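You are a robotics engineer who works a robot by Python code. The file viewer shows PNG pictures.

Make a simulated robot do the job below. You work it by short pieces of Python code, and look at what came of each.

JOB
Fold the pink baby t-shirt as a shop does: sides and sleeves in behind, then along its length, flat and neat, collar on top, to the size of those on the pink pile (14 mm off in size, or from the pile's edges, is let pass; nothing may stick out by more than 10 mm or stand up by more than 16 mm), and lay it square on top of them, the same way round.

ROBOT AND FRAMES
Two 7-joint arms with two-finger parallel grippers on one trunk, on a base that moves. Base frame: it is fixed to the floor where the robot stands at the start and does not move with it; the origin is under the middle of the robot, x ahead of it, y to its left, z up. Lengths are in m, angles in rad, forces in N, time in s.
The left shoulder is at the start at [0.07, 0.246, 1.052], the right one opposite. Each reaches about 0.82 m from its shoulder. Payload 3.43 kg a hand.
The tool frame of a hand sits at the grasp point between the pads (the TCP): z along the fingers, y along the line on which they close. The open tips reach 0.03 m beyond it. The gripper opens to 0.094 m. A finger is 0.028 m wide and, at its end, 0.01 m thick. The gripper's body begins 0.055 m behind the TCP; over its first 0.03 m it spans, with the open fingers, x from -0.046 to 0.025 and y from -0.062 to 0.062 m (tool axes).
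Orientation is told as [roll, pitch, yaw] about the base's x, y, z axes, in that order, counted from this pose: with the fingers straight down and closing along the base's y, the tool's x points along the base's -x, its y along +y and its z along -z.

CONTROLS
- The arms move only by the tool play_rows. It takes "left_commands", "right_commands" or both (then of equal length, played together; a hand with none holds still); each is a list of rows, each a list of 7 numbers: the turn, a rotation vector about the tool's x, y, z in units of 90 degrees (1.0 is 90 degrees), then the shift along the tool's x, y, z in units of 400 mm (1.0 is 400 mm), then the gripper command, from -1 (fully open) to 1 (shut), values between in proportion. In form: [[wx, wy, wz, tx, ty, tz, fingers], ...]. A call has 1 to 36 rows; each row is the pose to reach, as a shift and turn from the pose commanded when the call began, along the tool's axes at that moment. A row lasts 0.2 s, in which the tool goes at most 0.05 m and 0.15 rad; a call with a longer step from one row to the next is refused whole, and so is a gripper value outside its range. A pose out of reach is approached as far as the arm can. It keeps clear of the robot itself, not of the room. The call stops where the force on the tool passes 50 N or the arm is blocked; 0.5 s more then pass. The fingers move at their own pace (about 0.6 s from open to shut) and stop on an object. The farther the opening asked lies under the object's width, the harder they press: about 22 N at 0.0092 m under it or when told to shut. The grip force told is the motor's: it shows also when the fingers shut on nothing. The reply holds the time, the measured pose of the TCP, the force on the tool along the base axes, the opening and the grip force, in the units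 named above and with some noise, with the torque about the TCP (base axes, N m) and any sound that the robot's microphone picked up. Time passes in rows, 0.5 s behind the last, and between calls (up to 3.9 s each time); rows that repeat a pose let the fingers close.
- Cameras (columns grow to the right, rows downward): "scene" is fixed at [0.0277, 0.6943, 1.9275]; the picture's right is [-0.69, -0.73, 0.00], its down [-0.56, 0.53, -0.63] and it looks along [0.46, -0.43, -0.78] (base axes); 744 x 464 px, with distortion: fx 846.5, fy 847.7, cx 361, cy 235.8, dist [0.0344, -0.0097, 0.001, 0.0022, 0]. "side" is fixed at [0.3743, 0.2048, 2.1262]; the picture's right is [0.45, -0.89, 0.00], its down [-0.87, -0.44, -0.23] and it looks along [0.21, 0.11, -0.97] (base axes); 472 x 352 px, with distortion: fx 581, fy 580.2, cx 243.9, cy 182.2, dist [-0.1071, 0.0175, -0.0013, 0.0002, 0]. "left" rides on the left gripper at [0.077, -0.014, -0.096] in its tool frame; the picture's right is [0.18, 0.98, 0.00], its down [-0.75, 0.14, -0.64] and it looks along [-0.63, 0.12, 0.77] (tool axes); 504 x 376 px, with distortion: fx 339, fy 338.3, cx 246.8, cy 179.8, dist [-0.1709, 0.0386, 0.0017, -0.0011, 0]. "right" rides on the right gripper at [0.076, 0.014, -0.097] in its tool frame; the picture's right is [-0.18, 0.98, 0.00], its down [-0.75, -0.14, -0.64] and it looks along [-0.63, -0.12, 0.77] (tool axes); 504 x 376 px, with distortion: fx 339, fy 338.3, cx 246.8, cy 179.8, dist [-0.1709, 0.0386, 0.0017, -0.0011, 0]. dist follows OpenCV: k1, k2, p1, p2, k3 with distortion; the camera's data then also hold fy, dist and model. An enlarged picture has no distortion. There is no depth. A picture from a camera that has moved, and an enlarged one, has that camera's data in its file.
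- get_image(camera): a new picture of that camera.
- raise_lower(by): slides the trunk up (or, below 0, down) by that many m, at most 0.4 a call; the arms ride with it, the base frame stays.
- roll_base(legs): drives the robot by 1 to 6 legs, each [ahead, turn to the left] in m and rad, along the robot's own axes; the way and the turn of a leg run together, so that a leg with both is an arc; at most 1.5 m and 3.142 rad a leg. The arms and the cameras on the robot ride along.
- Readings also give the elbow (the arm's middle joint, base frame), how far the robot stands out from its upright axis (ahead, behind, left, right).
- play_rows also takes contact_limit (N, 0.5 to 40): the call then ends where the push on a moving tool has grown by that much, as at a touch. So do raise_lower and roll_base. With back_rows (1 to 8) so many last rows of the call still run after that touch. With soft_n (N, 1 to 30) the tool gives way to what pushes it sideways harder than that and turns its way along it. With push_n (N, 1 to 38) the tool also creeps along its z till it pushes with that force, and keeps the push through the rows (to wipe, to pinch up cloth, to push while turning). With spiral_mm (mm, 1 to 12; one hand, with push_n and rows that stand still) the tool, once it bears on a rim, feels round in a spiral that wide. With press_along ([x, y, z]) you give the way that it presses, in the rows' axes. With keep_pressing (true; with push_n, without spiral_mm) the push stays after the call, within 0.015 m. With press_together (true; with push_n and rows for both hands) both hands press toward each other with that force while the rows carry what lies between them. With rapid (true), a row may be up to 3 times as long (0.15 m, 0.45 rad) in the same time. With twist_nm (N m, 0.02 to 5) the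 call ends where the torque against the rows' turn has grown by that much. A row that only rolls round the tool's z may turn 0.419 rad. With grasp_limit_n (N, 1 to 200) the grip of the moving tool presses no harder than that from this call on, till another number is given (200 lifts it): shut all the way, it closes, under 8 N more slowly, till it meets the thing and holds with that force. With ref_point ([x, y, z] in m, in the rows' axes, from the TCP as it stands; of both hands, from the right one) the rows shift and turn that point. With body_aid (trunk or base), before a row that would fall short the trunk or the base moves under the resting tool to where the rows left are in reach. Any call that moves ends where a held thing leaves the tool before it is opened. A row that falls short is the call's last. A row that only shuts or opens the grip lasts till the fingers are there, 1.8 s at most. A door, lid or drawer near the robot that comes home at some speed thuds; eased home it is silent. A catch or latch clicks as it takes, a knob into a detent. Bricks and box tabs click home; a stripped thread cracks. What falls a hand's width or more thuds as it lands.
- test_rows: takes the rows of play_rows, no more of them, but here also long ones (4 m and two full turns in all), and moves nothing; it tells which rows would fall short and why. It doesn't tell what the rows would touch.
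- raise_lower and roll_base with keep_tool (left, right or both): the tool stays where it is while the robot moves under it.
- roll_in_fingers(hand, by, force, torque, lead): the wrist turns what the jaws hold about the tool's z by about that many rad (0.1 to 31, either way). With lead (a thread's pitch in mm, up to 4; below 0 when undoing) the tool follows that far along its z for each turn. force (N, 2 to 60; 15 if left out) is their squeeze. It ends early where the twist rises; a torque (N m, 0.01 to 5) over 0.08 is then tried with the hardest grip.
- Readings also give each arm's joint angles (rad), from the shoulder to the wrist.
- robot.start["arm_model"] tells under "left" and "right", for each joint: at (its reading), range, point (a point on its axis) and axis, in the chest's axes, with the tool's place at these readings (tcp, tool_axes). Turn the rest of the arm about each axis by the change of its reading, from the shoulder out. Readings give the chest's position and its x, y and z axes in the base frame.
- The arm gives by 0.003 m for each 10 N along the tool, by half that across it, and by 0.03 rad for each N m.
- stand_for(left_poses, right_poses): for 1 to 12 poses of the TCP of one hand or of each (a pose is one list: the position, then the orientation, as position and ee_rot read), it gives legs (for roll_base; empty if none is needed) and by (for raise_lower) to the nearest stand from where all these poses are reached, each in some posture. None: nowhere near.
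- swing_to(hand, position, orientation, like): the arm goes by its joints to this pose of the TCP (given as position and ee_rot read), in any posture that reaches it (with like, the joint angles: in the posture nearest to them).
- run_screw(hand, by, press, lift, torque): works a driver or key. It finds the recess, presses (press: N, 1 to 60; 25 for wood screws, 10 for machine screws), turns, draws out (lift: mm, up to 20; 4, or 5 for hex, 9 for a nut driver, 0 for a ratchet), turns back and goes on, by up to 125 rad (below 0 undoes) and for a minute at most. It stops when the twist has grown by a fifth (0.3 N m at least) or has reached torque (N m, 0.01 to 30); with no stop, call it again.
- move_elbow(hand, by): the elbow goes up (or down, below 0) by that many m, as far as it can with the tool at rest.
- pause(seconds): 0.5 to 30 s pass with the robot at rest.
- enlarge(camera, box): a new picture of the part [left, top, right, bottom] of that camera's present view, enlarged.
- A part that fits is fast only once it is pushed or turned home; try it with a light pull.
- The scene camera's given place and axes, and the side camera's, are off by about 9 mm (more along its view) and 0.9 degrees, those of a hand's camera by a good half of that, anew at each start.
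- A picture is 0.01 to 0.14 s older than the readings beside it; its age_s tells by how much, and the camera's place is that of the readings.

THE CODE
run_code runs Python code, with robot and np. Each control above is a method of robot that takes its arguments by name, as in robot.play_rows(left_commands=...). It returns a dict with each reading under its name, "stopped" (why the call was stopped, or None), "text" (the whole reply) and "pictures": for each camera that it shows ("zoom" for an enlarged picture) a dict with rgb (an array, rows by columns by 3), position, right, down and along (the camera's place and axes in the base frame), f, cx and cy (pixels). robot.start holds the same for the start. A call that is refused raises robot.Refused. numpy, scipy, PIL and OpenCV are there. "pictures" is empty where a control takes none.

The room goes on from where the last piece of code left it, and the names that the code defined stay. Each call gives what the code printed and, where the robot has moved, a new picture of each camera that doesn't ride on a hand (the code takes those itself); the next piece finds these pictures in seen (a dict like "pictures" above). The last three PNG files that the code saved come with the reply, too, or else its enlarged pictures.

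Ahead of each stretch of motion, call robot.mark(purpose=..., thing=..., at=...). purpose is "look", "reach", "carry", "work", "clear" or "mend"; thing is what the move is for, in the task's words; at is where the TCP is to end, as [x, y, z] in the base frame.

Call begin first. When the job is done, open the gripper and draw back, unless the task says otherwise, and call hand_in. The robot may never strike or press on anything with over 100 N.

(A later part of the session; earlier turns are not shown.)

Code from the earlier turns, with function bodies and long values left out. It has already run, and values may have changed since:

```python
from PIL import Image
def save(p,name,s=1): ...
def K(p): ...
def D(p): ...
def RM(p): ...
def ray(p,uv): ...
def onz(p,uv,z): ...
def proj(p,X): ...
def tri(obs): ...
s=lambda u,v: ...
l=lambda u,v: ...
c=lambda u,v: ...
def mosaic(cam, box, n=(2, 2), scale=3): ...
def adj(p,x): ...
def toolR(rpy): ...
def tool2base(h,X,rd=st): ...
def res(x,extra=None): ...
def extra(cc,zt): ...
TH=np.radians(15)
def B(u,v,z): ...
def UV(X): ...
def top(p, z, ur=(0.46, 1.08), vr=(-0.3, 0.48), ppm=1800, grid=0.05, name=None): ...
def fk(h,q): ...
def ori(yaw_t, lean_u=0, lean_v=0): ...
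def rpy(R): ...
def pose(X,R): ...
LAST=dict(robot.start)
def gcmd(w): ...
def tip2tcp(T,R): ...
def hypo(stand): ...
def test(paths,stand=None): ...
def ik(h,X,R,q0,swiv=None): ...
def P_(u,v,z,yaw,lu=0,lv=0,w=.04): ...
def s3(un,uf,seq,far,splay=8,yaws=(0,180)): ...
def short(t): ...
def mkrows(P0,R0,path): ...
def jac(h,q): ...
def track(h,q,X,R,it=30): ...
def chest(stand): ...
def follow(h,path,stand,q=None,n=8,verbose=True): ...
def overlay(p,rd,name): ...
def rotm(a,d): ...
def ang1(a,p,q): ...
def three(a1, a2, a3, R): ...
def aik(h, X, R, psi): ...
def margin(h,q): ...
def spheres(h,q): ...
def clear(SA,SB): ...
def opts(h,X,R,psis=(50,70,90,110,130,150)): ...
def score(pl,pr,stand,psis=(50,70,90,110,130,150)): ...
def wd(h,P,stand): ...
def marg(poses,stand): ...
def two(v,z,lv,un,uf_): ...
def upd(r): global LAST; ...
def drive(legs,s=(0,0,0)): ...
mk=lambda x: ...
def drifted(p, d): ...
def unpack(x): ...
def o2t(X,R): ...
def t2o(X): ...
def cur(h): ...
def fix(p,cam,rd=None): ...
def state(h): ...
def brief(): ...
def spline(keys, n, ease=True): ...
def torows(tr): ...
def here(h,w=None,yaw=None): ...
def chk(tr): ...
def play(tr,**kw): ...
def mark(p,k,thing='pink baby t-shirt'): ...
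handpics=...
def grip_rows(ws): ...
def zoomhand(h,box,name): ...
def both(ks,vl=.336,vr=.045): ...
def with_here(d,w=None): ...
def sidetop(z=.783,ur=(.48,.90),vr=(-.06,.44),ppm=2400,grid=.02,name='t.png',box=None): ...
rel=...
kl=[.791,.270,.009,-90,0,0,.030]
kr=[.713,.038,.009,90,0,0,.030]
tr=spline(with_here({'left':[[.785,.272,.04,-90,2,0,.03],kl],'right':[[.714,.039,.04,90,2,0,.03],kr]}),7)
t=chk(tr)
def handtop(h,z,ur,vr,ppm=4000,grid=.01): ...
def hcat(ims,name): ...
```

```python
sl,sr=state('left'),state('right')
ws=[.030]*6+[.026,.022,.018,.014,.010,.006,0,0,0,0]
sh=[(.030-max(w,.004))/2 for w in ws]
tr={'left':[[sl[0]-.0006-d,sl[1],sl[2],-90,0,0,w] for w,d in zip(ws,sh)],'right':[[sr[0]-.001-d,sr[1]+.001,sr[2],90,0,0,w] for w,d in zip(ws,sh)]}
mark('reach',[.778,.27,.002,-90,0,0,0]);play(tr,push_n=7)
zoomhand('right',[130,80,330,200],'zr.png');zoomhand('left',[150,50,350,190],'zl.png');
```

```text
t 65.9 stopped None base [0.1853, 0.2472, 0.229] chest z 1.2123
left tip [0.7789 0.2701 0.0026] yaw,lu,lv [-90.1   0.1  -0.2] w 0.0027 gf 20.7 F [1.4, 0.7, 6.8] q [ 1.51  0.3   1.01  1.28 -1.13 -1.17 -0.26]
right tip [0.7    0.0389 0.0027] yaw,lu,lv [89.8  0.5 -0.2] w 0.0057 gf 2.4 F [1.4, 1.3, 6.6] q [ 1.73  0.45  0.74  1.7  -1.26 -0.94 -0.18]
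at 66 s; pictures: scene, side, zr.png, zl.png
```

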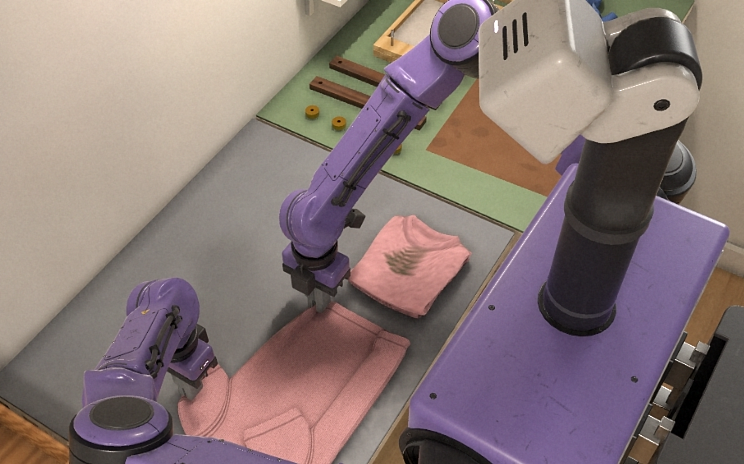

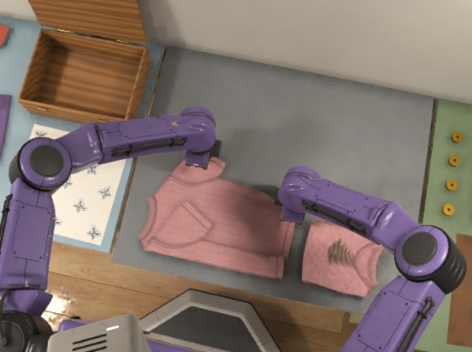

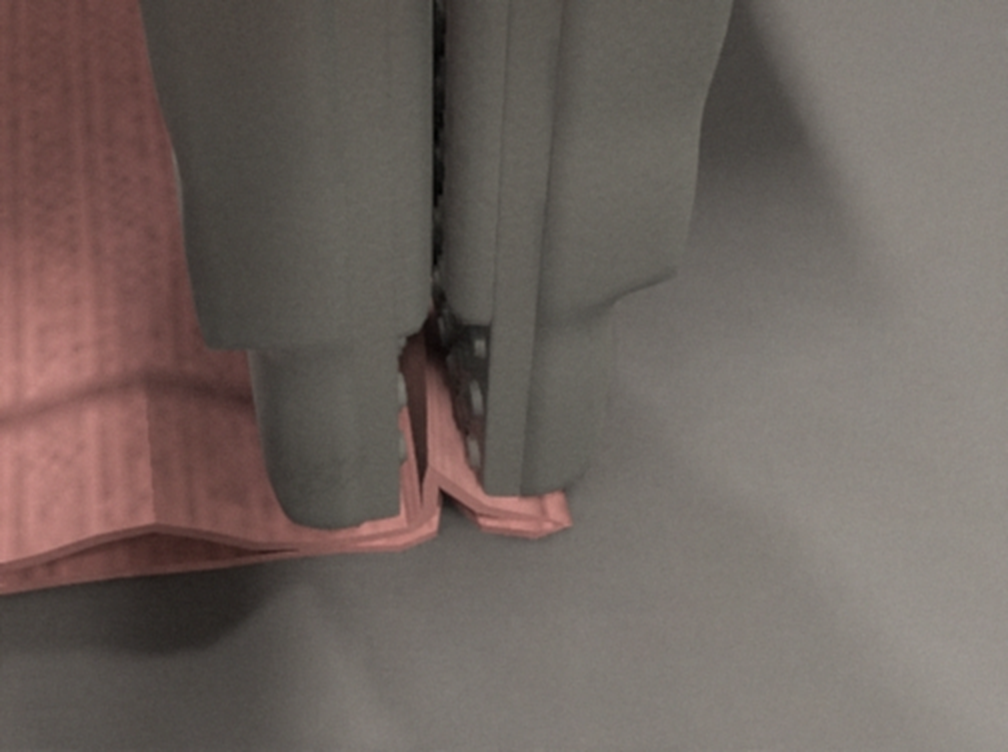

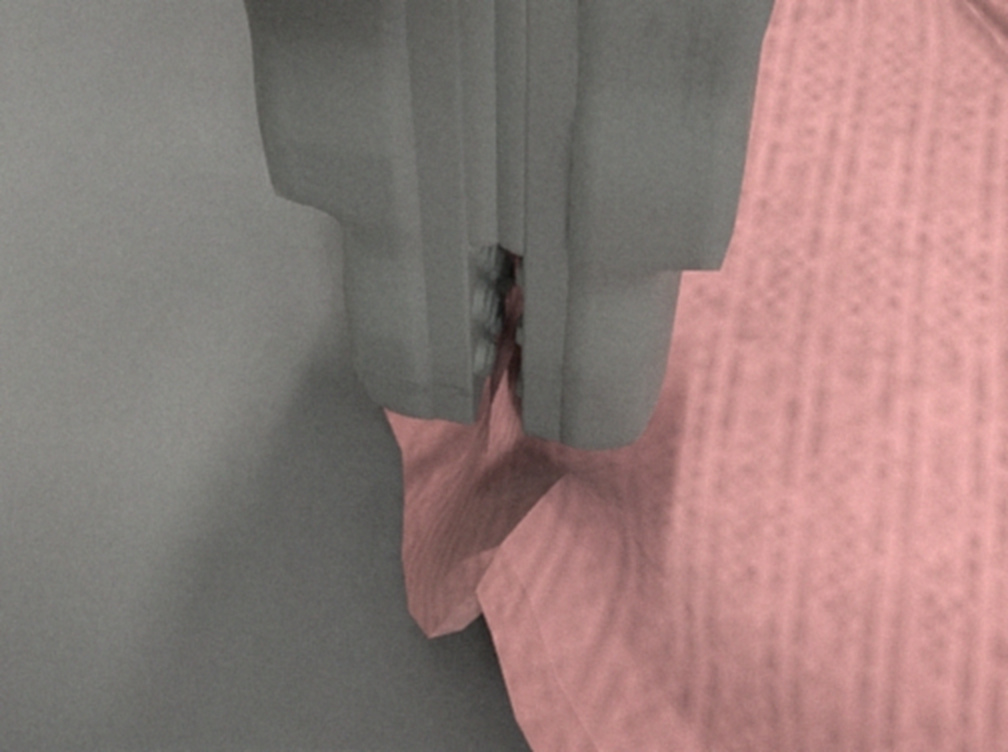

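```python
OFF={'left':0,'right':0}
def cmdpose(h):
    X,R=cur(h);return X+R[:,2]*OFF[h],R
def torows(tr): return {h+'_commands':mkrows(*cmdpose(h),[P_(*k) for k in ks]) for h,ks in tr.items()}
def play(tr,**kw):
    r=upd(robot.play_rows(**torows(tr),**kw))
    for h in tr: OFF[h]=.00062*kw['push_n'] if 'push_n' in kw else 0
    brief();return r
OFF={'left':.0043,'right':.0043}
def arc(ths):
    L=[];R=[]
    for th in ths:
        c_,s_=np.cos(np.radians(th)),np.sin(np.radians(th));lu=48*th/180
        rl=.103 if th<=90 else .103+(.087-.103)*(th-90)/90
        L.append([.676+rl*c_,.270,.003+.097*s_+.014*(th/180)**2,-90,lu,0,0])
        rr=.024 if th<=90 else .024+(.010-.024)*(th-90)/90
        R.append([.676+rr*c_,.039,.003+.028*s_+.010*(th/180)**2,90,lu,0,0])
    return {'left':L,'right':R}
tr=arc([0,2,7,15,25,36,48,60,72,83,92,98])
t=chk(tr);print(t)
if t.startswith('OK'):
    mark('work',[.589,.27,.017,-90,48,0,0]);play(tr);hp=handpics()
    a=robot.enlarge(camera='scene',box=[170,260,420,464]);save(a['pictures']['zoom'],'za.png',1.6)
```

```text
OK | left_ step 0.023 m 0.056 rad | right step 0.007 m 0.056 rad
t 69.1 stopped None base [0.1853, 0.2472, 0.229] chest z 1.2118
left tip [0.6617 0.2702 0.1045] yaw,lu,lv [-90.1  25.9   0.1] w 0.0023 gf 20.7 F [-0.9, 0.3, -1.4] q [ 1.92  0.44  0.83  2.24 -1.84 -1.25  0.79]
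right tip [0.6722 0.039  0.0354] yaw,lu,lv [90.  25.6  0.3] w 0.0027 gf 21.6 F [0.6, 0.6, 0.1] q [ 1.83  0.55  0.64  2.15 -2.17 -1.04  0.7 ]
at 69 s; pictures: scene, side, hands.png, za.png
```

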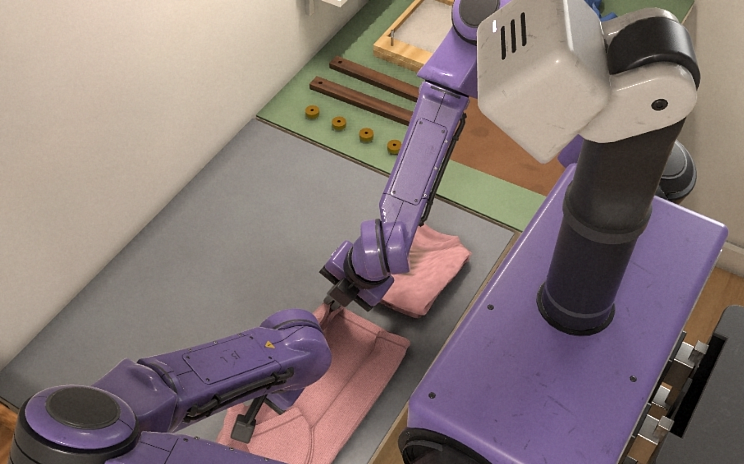

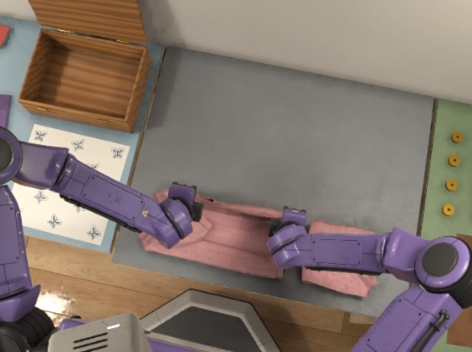

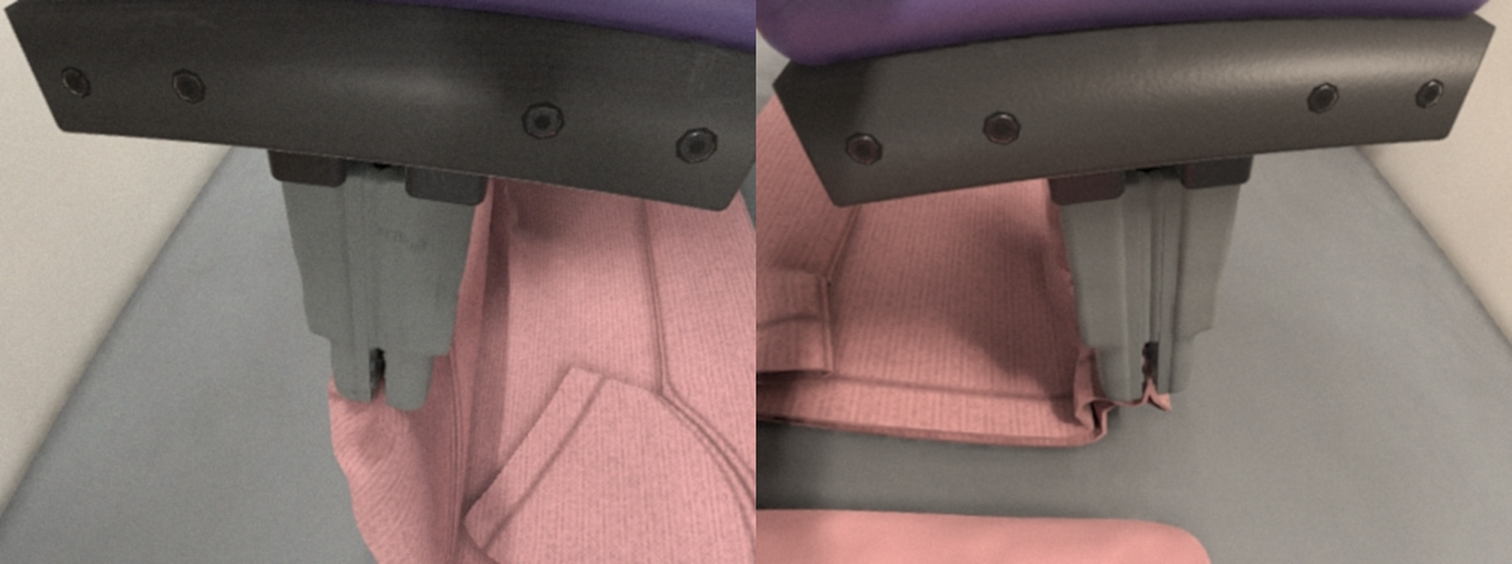

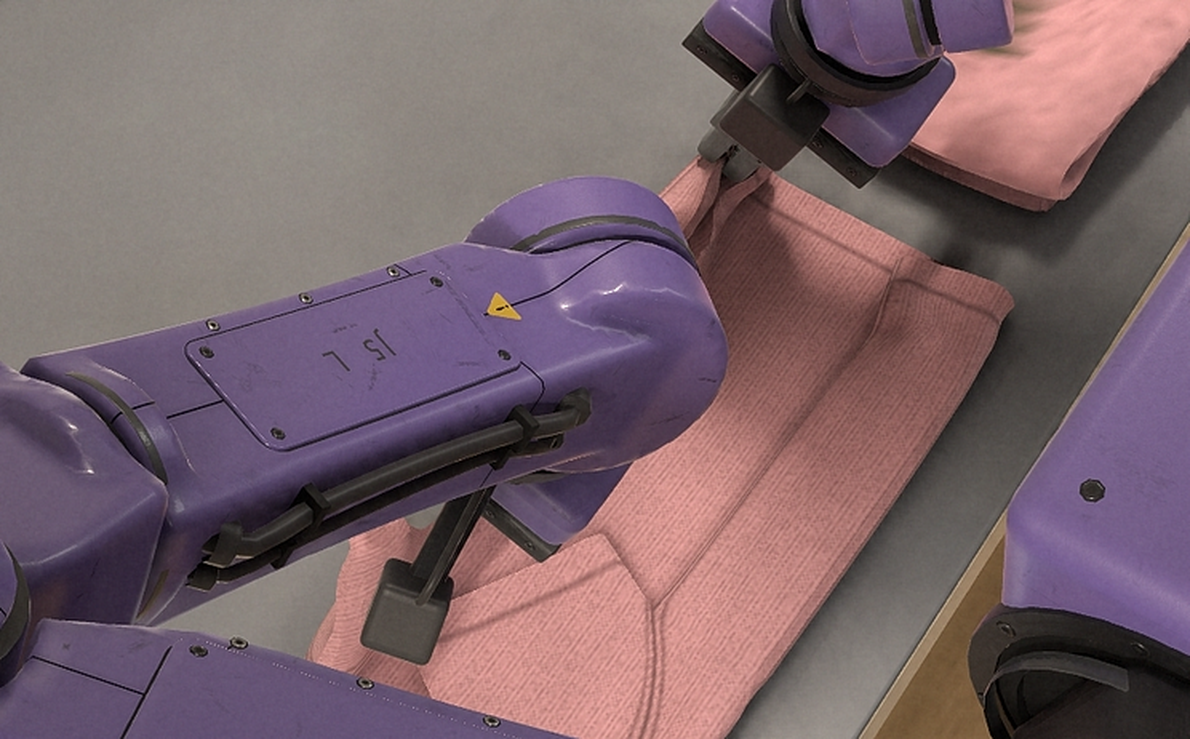

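```python
zoomhand('right',[190,60,350,190],'zr.png')
b=robot.enlarge(camera='side',box=[130,175,320,290]);save(b['pictures']['zoom'],'zb.png',2.6)
```

```text
at 69 s; pictures: zr.png, zb.png
```

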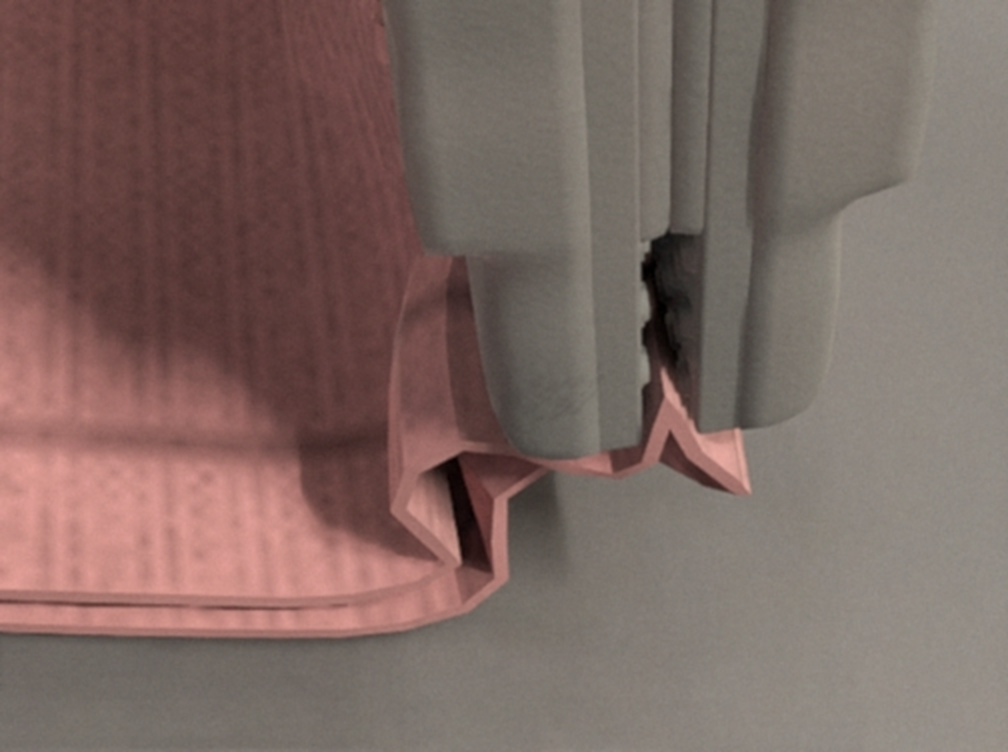

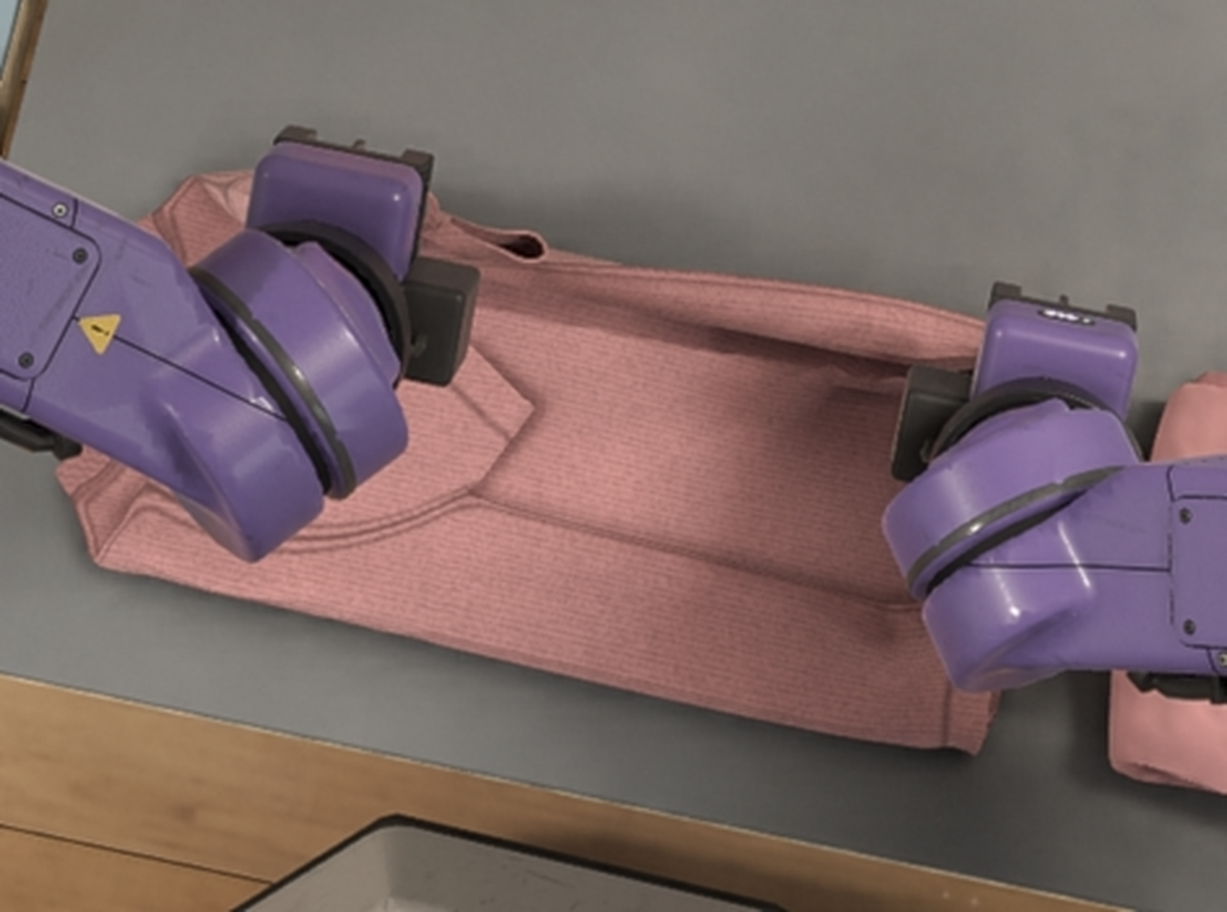

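```python
L=[[.645,.27,.097,-90,30,0,0],[.625,.27,.082,-90,35,0,0],[.607,.27,.060,-90,40,0,0],[.595,.27,.038,-90,45,0,0],[.589,.27,.020,-90,48,0,0]]
R=[[.667,.038,.035,90,30,0,0],[.662,.0375,.032,90,35,0,0],[.659,.037,.027,90,40,0,0],[.658,.037,.022,90,45,0,0],[.658,.037,.017,90,48,0,0]]
tr=spline(with_here({'left':L,'right':R},0),11)
t=chk(tr);print(t)
if t.startswith('OK'):
    play(tr);hp=handpics();sp=sidetop(ur=(.48,.76),vr=(-.02,.42),ppm=3000,grid=.01)
```

```text
OK | left_ step 0.015 m 0.045 rad | right step 0.004 m 0.045 rad
t 71.9 stopped None base [0.1853, 0.2472, 0.229] chest z 1.2127
left tip [0.5879 0.2699 0.0198] yaw,lu,lv [-90.   47.9   0.1] w 0.0023 gf 20.7 F [-1.7, 0.1, -1.8] q [ 1.5   0.12  0.61  2.22 -2.2  -1.96  1.67]
right tip [0.6579 0.0365 0.0165] yaw,lu,lv [89.9 48.  -0.3] w 0.0027 gf 21.9 F [0.3, 1.1, 0.9] q [ 1.53  0.54  0.61  2.18 -2.64 -1.57  1.22]
at 72 s; pictures: scene, side, hands.png, t.png
```

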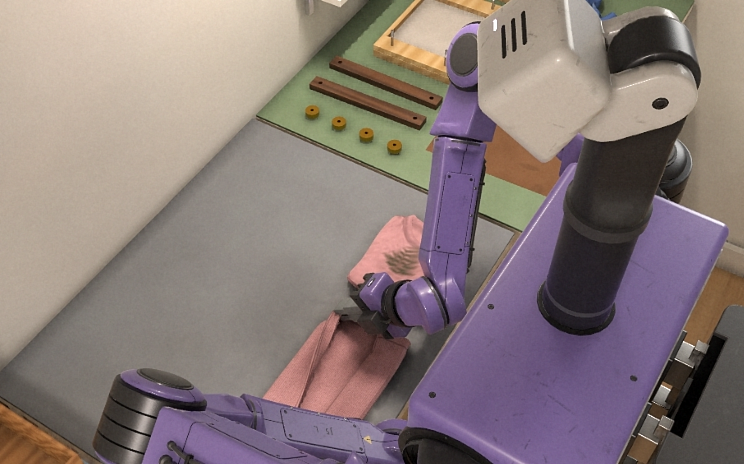

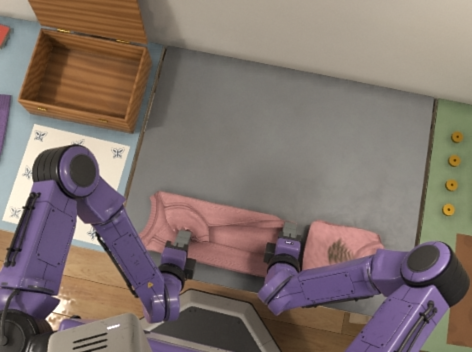

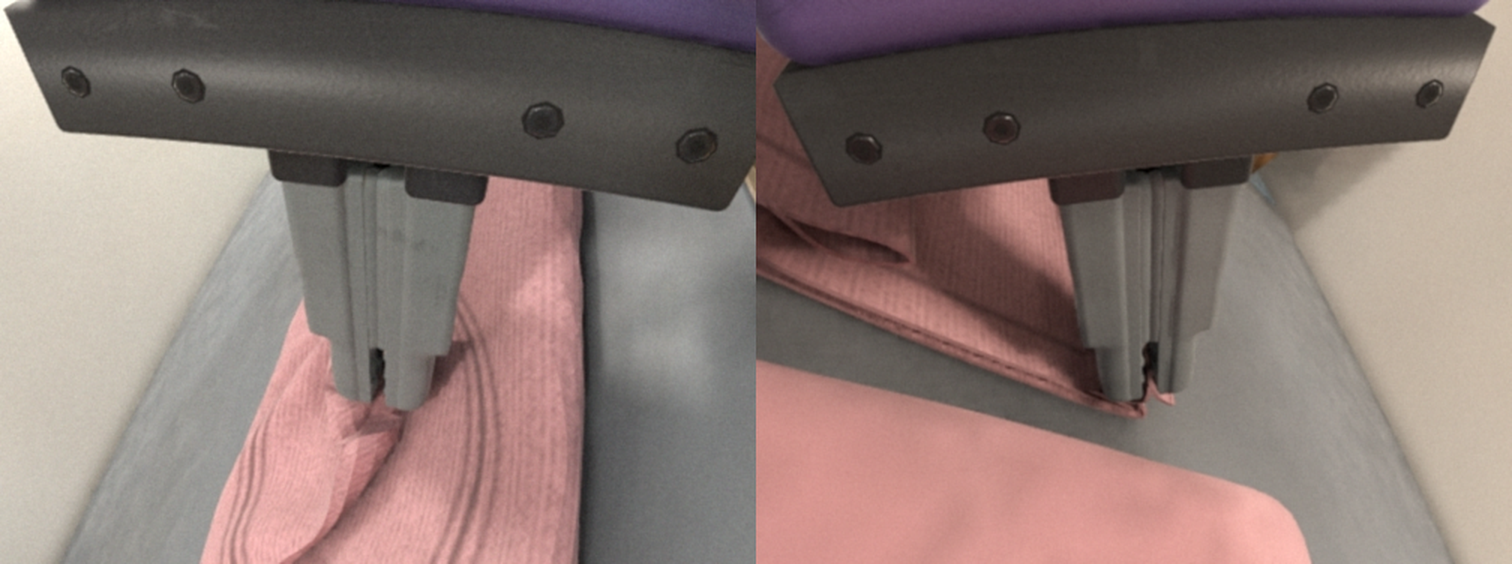

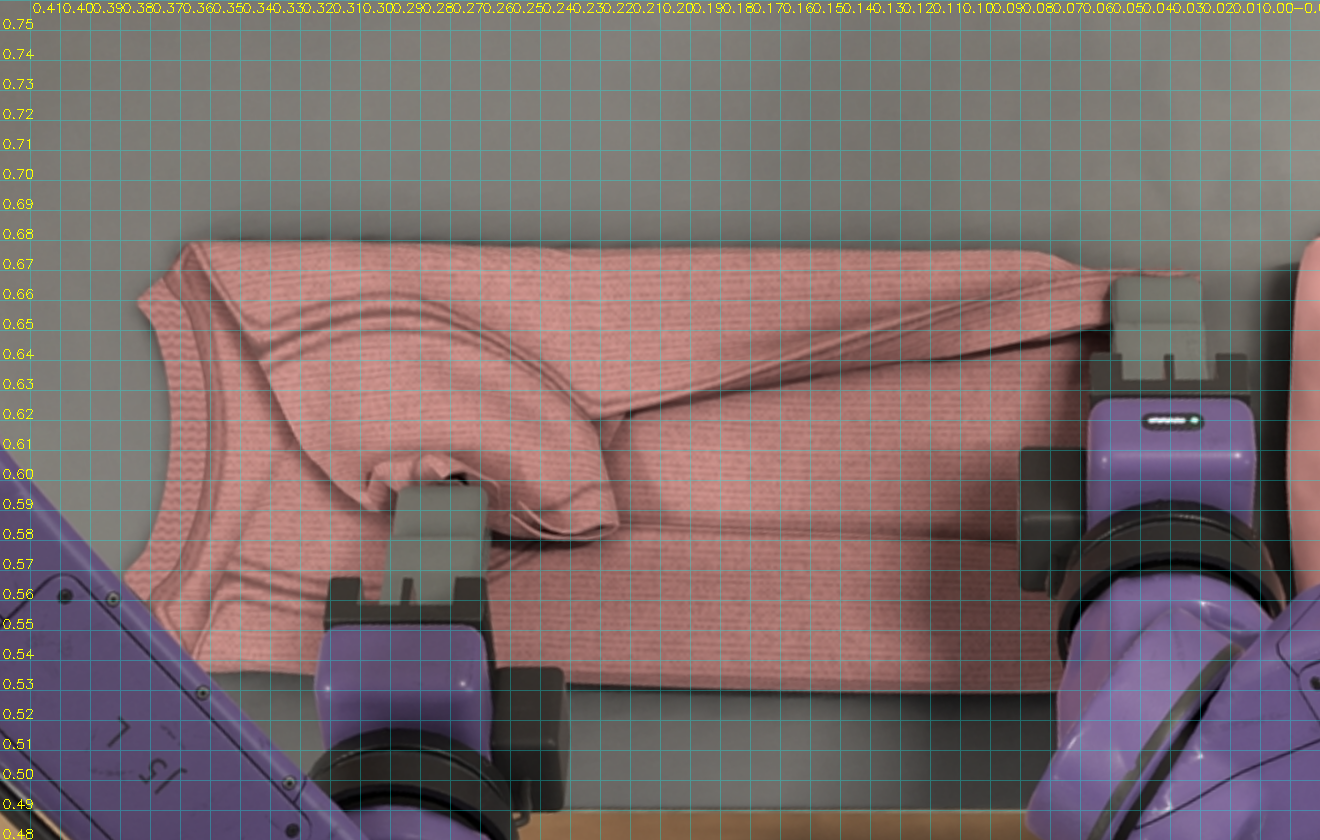

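```python
zoomhand('right',[190,70,330,180],'zr.png');zoomhand('left',[200,0,400,170],'zl.png')
a=robot.enlarge(camera='scene',box=[270,285,400,410]);save(a['pictures']['zoom'],'za.png',1.6)
```

```text
at 72 s; pictures: zr.png, zl.png, za.png
```

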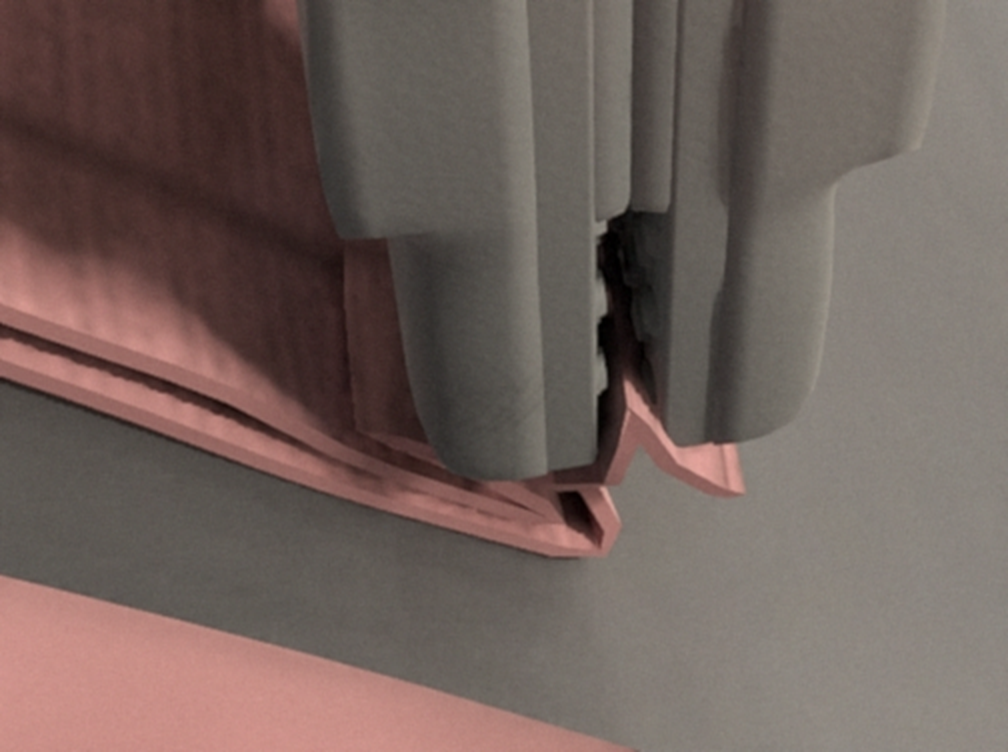

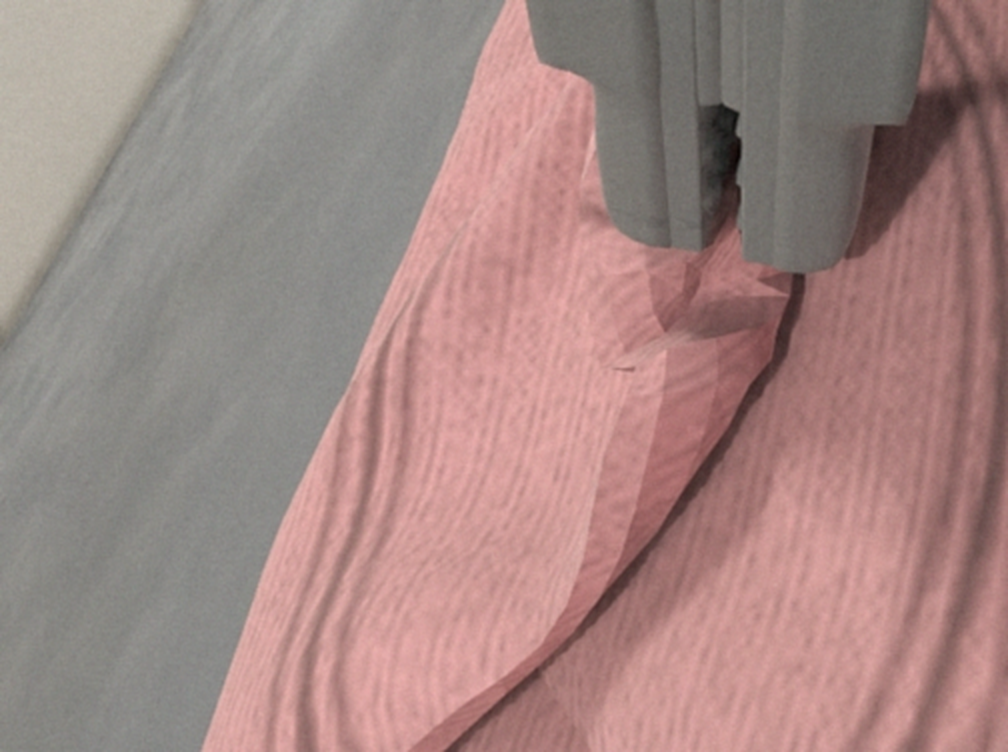

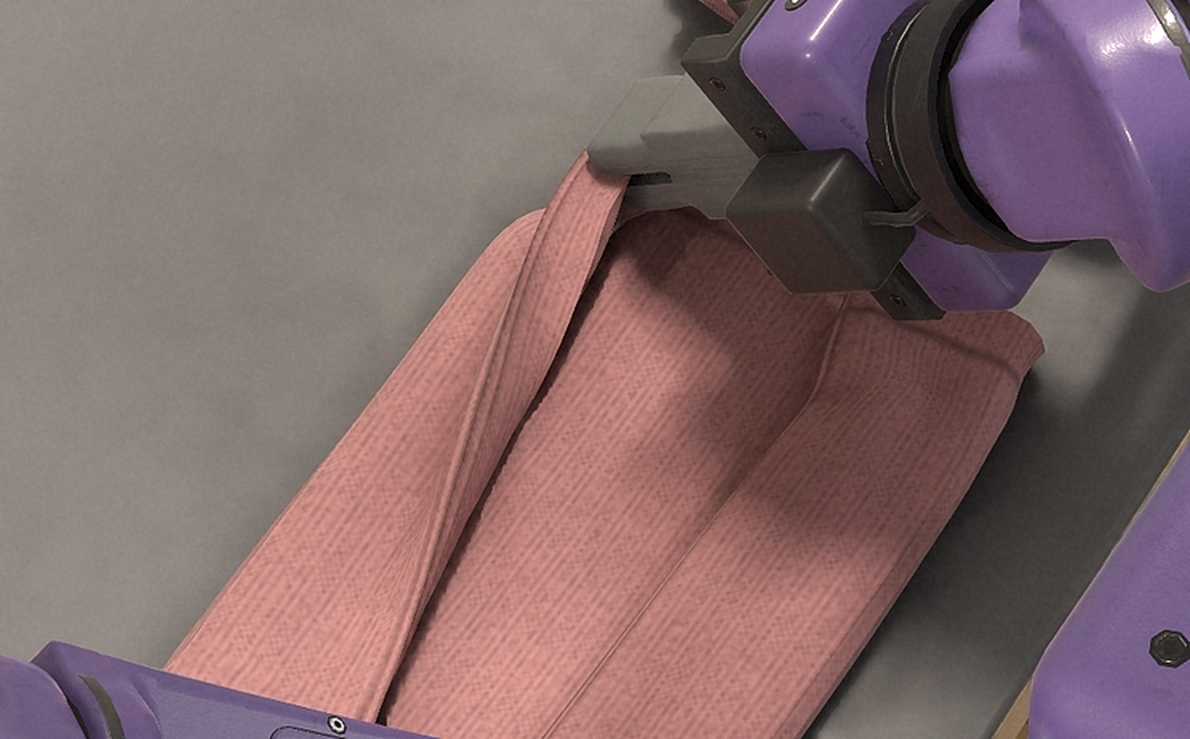

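```python
L=[[.585,.020,0],[.581,.020,0],[.577,.020,0],[.576,.021,.012],[.575,.023,.013],[.571,.023,.013],[.563,.023,.013],[.553,.024,.013],[.543,.026,.013],[.536,.034,.013],[.534,.046,.013]]
R=[[.654,.0165,0],[.649,.016,0],[.645,.016,0],[.644,.016,.012],[.643,.017,.013],[.639,.017,.013],[.631,.017,.013],[.621,.018,.013],[.611,.022,.013],[.603,.033,.013],[.598,.05,.013]]
tr={'left':[[u,.27,z,-90,48,0,w] for u,z,w in L],'right':[[u,.0365,z,90,48,0,w] for u,z,w in R]}
t=chk(tr);print(t)
if t.startswith('OK'):
    mark('clear',tr['left'][-1]);play(tr);hp=handpics();sp=sidetop(ur=(.48,.76),vr=(-.02,.42),ppm=3000,grid=.02)
    a=robot.enlarge(camera='scene',box=[230,285,420,464]);save(a['pictures']['zoom'],'za.png',1.6)
```

```text
OK | left_ step 0.012 m 0.003 rad | right step 0.018 m 0.003 rad
t 74.6 stopped None base [0.1853, 0.2472, 0.229] chest z 1.2119
left tip [0.5344 0.2698 0.0457] yaw,lu,lv [-90.   47.9   0.1] w 0.0125 gf 0.1 F [-2.0, 0.3, -2.8] q [ 1.41  0.12  0.67  2.35 -2.02 -2.29  1.86]
right tip [0.5978 0.0366 0.0497] yaw,lu,lv [90.  47.9 -0.1] w 0.0125 gf 0.1 F [1.7, 0.3, 0.2] q [ 1.51  0.61  0.61  2.4  -2.59 -1.82  1.29]
at 75 s; pictures: scene, side, hands.png, t.png, za.png
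```

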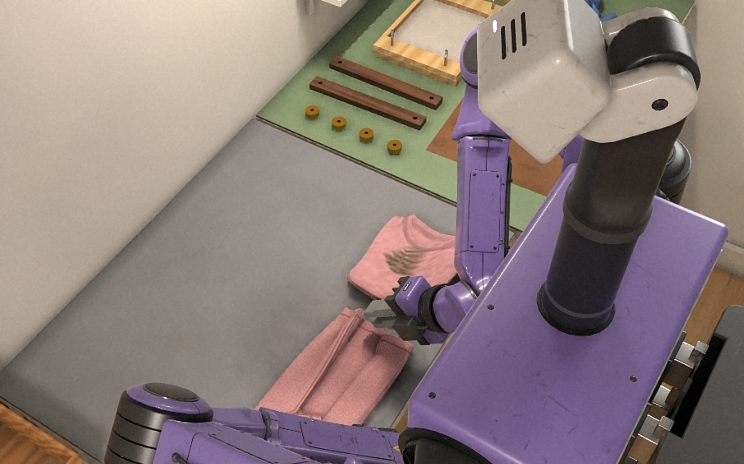

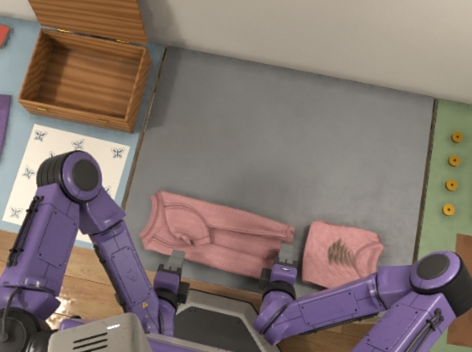

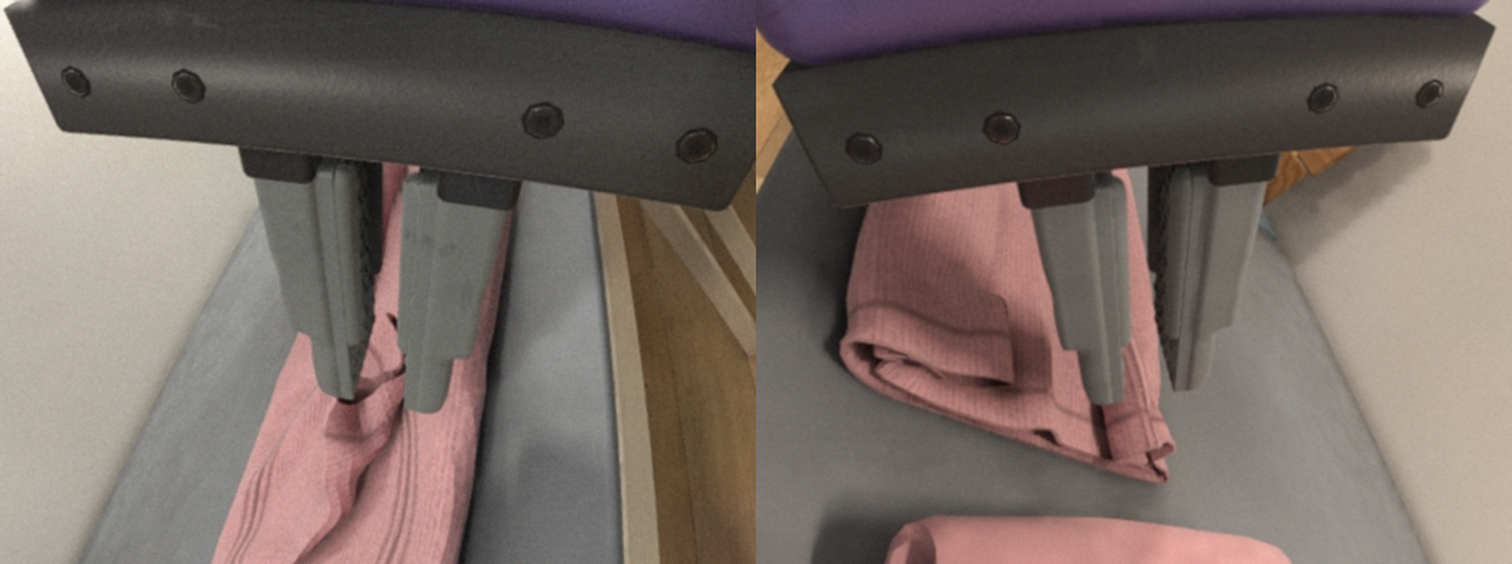

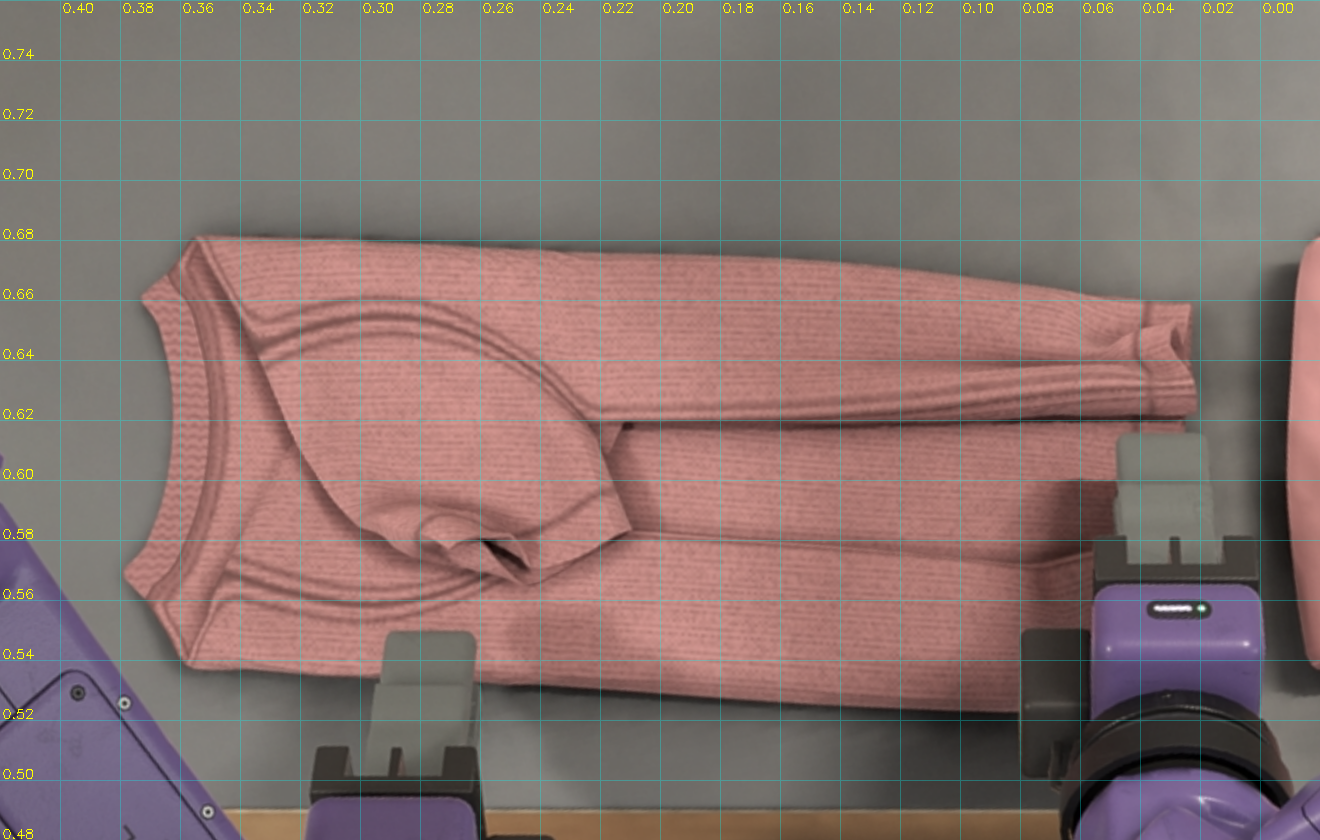

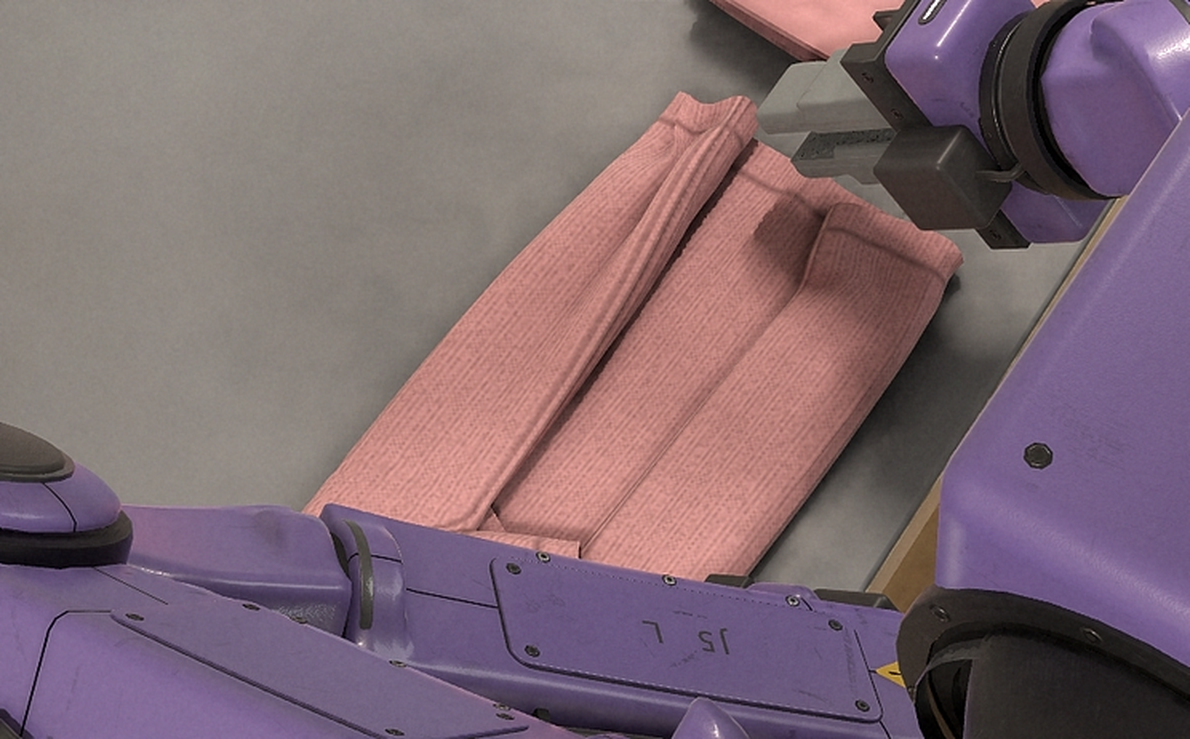

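```python
zoomhand('right',[205,35,465,200],'zr.png');zoomhand('left',[170,0,380,200],'zl.png')
a=robot.enlarge(camera='scene',box=[325,295,420,370]);save(a['pictures']['zoom'],'za.png',1.5)
```

```text
at 75 s; pictures: zr.png, zl.png, za.png
```

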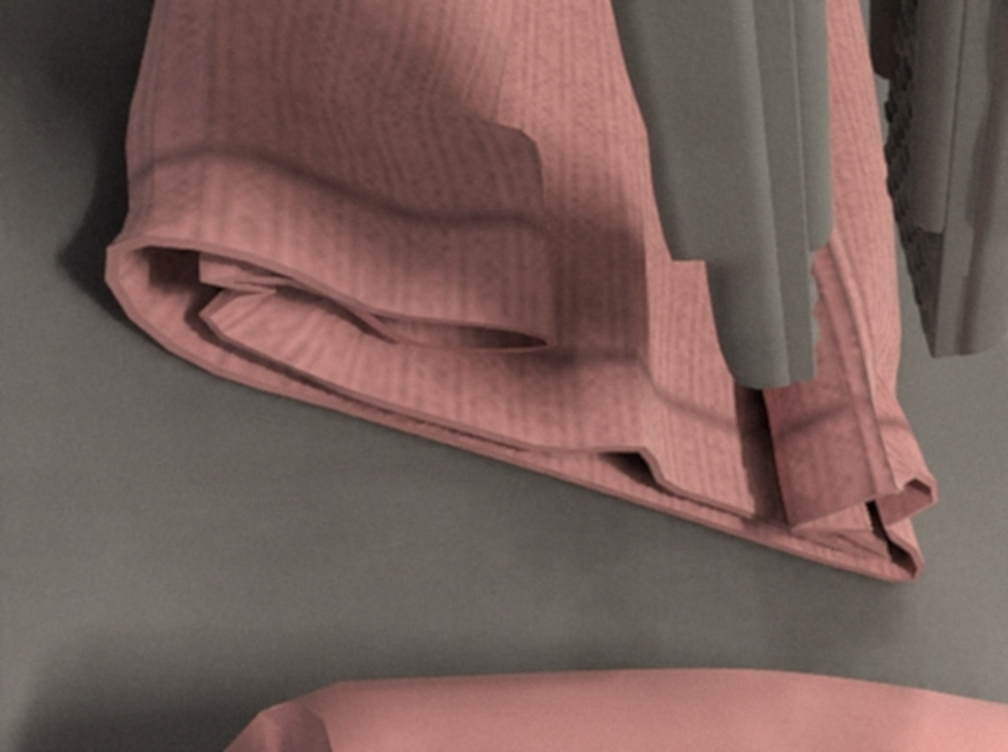

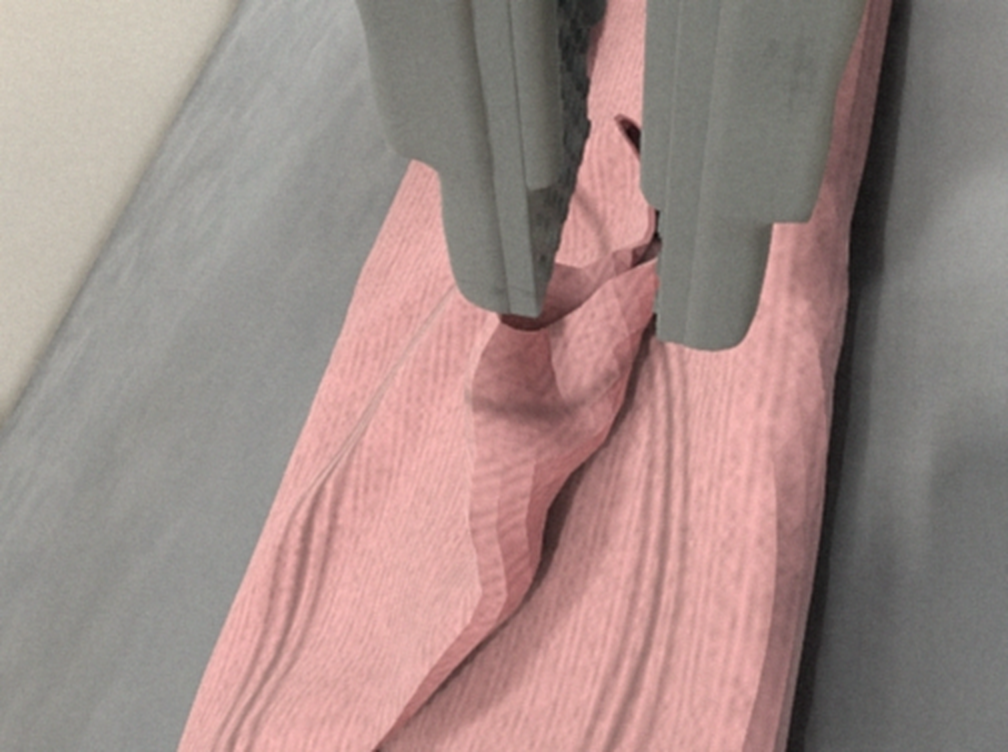

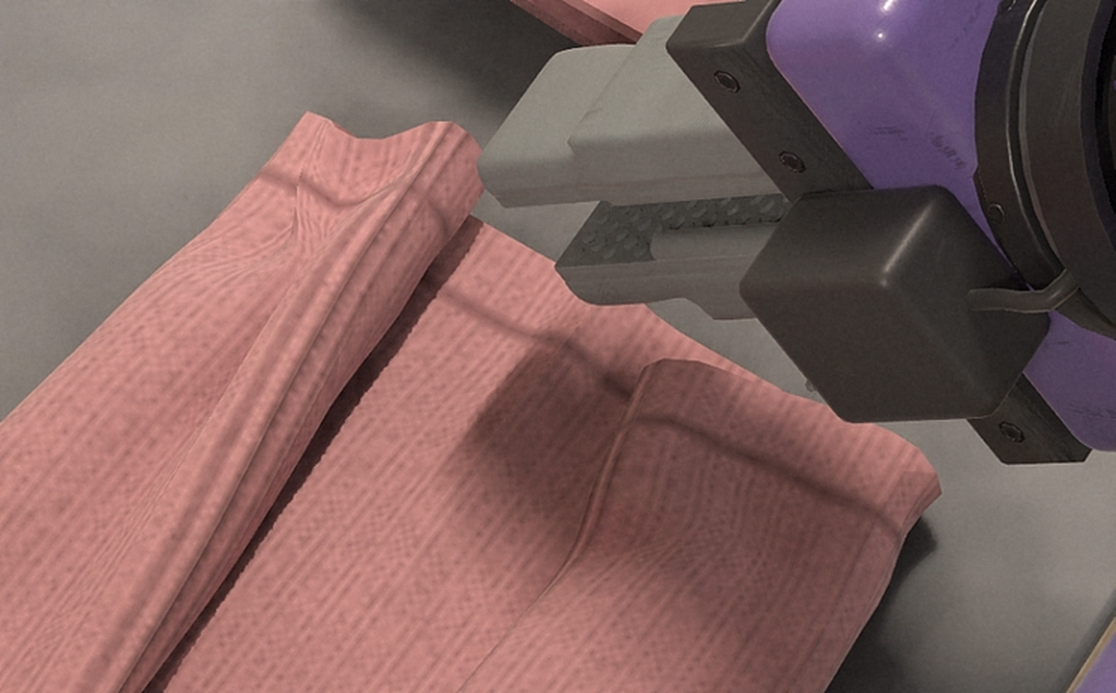

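```python
def standnow():
    X,R=o2t(LAST['chest position'],np.array(LAST['chest axes']).T);p=UV(X);return (p[0],p[1],np.degrees(np.arctan2(R[1,0],R[0,0])-TH),p[2])
print(standnow())
def two(v,z,lv,un,uf_,sn=8,sf=-4): return [('left',P_(uf_,v,z,-180,sf,lv)),('right',P_(un,v,z,0,sn,lv))]
PS=two(.045,0,0,.537,.645)+two(-.145,.05,25,.55,.66)+two(.15,0,0,.547,.663)+two(0,.18,20,.547,.663)+two(-.15,.05,48,.547,.663)+two(-.2,.06,45,.547,.663)
out=[]
for u0 in np.arange(.14,.30,.02):
  for v0 in np.arange(-.04,.22,.02):
    out.append(max((marg(PS,(u0,v0,hd,z)),round(u0,2),round(v0,2),hd,z) for hd in range(-65,1,5) for z in(1.05,1.1,1.15,1.2)))
for o in sorted(out,reverse=True)[:8]: print(np.round(o,3))
print()
for o in out:
    if o[1]==.24: print(np.round(o,3))
```

```text
(np.float64(0.23883997597094359), np.float64(0.19404087816219373), np.float64(-1.4427554682574708), np.float64(1.2119))
[ 4.3e-02  2.6e-01 -2.0e-02 -3.5e+01  1.2e+00]
[ 4.20e-02  2.20e-01 -2.00e-02 -3.50e+01  1.15e+00]
[  0.041   0.2    -0.04  -30.      1.05 ]
[ 4.1e-02  2.0e-01 -2.0e-02 -3.5e+01  1.1e+00]
[  0.041   0.24   -0.04  -30.      1.15 ]
[  0.04   0.26  -0.04 -30.     1.2 ]
[ 4.0e-02  2.2e-01  6.0e-02 -5.5e+01  1.2e+00]
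[  0.039   0.28   -0.04  -30.      1.2  ]

[  0.041   0.24   -0.04  -30.      1.15 ]
[ 3.6e-02  2.4e-01 -2.0e-02 -3.5e+01  1.2e+00]
[ 3.9e-02  2.4e-01  0.0e+00 -4.0e+01  1.2e+00]
[ 3.9e-02  2.4e-01  2.0e-02 -4.5e+01  1.2e+00]
[ 3.2e-02  2.4e-01  4.0e-02 -5.0e+01  1.2e+00]
[ 2.9e-02  2.4e-01  6.0e-02 -5.0e+01  1.2e+00]
[ 2.6e-02  2.4e-01  8.0e-02 -5.5e+01  1.2e+00]
[ 2.2e-02  2.4e-01  1.0e-01 -6.0e+01  1.2e+00]
[ 1.9e-02  2.4e-01  1.2e-01 -6.5e+01  1.2e+00]
[ 1.6e-02  2.4e-01  1.4e-01 -6.5e+01  1.2e+00]
[ 3.0e-03  2.4e-01  1.6e-01 -6.5e+01  1.2e+00]
[-6.00e-03  2.40e-01  1.80e-01 -6.50e+01  1.15e+00]
[-1.90e-02  2.40e-01  2.00e-01 -6.50e+01  1.15e+00]
at 75 s; pictures: none, as the robot has not moved
```

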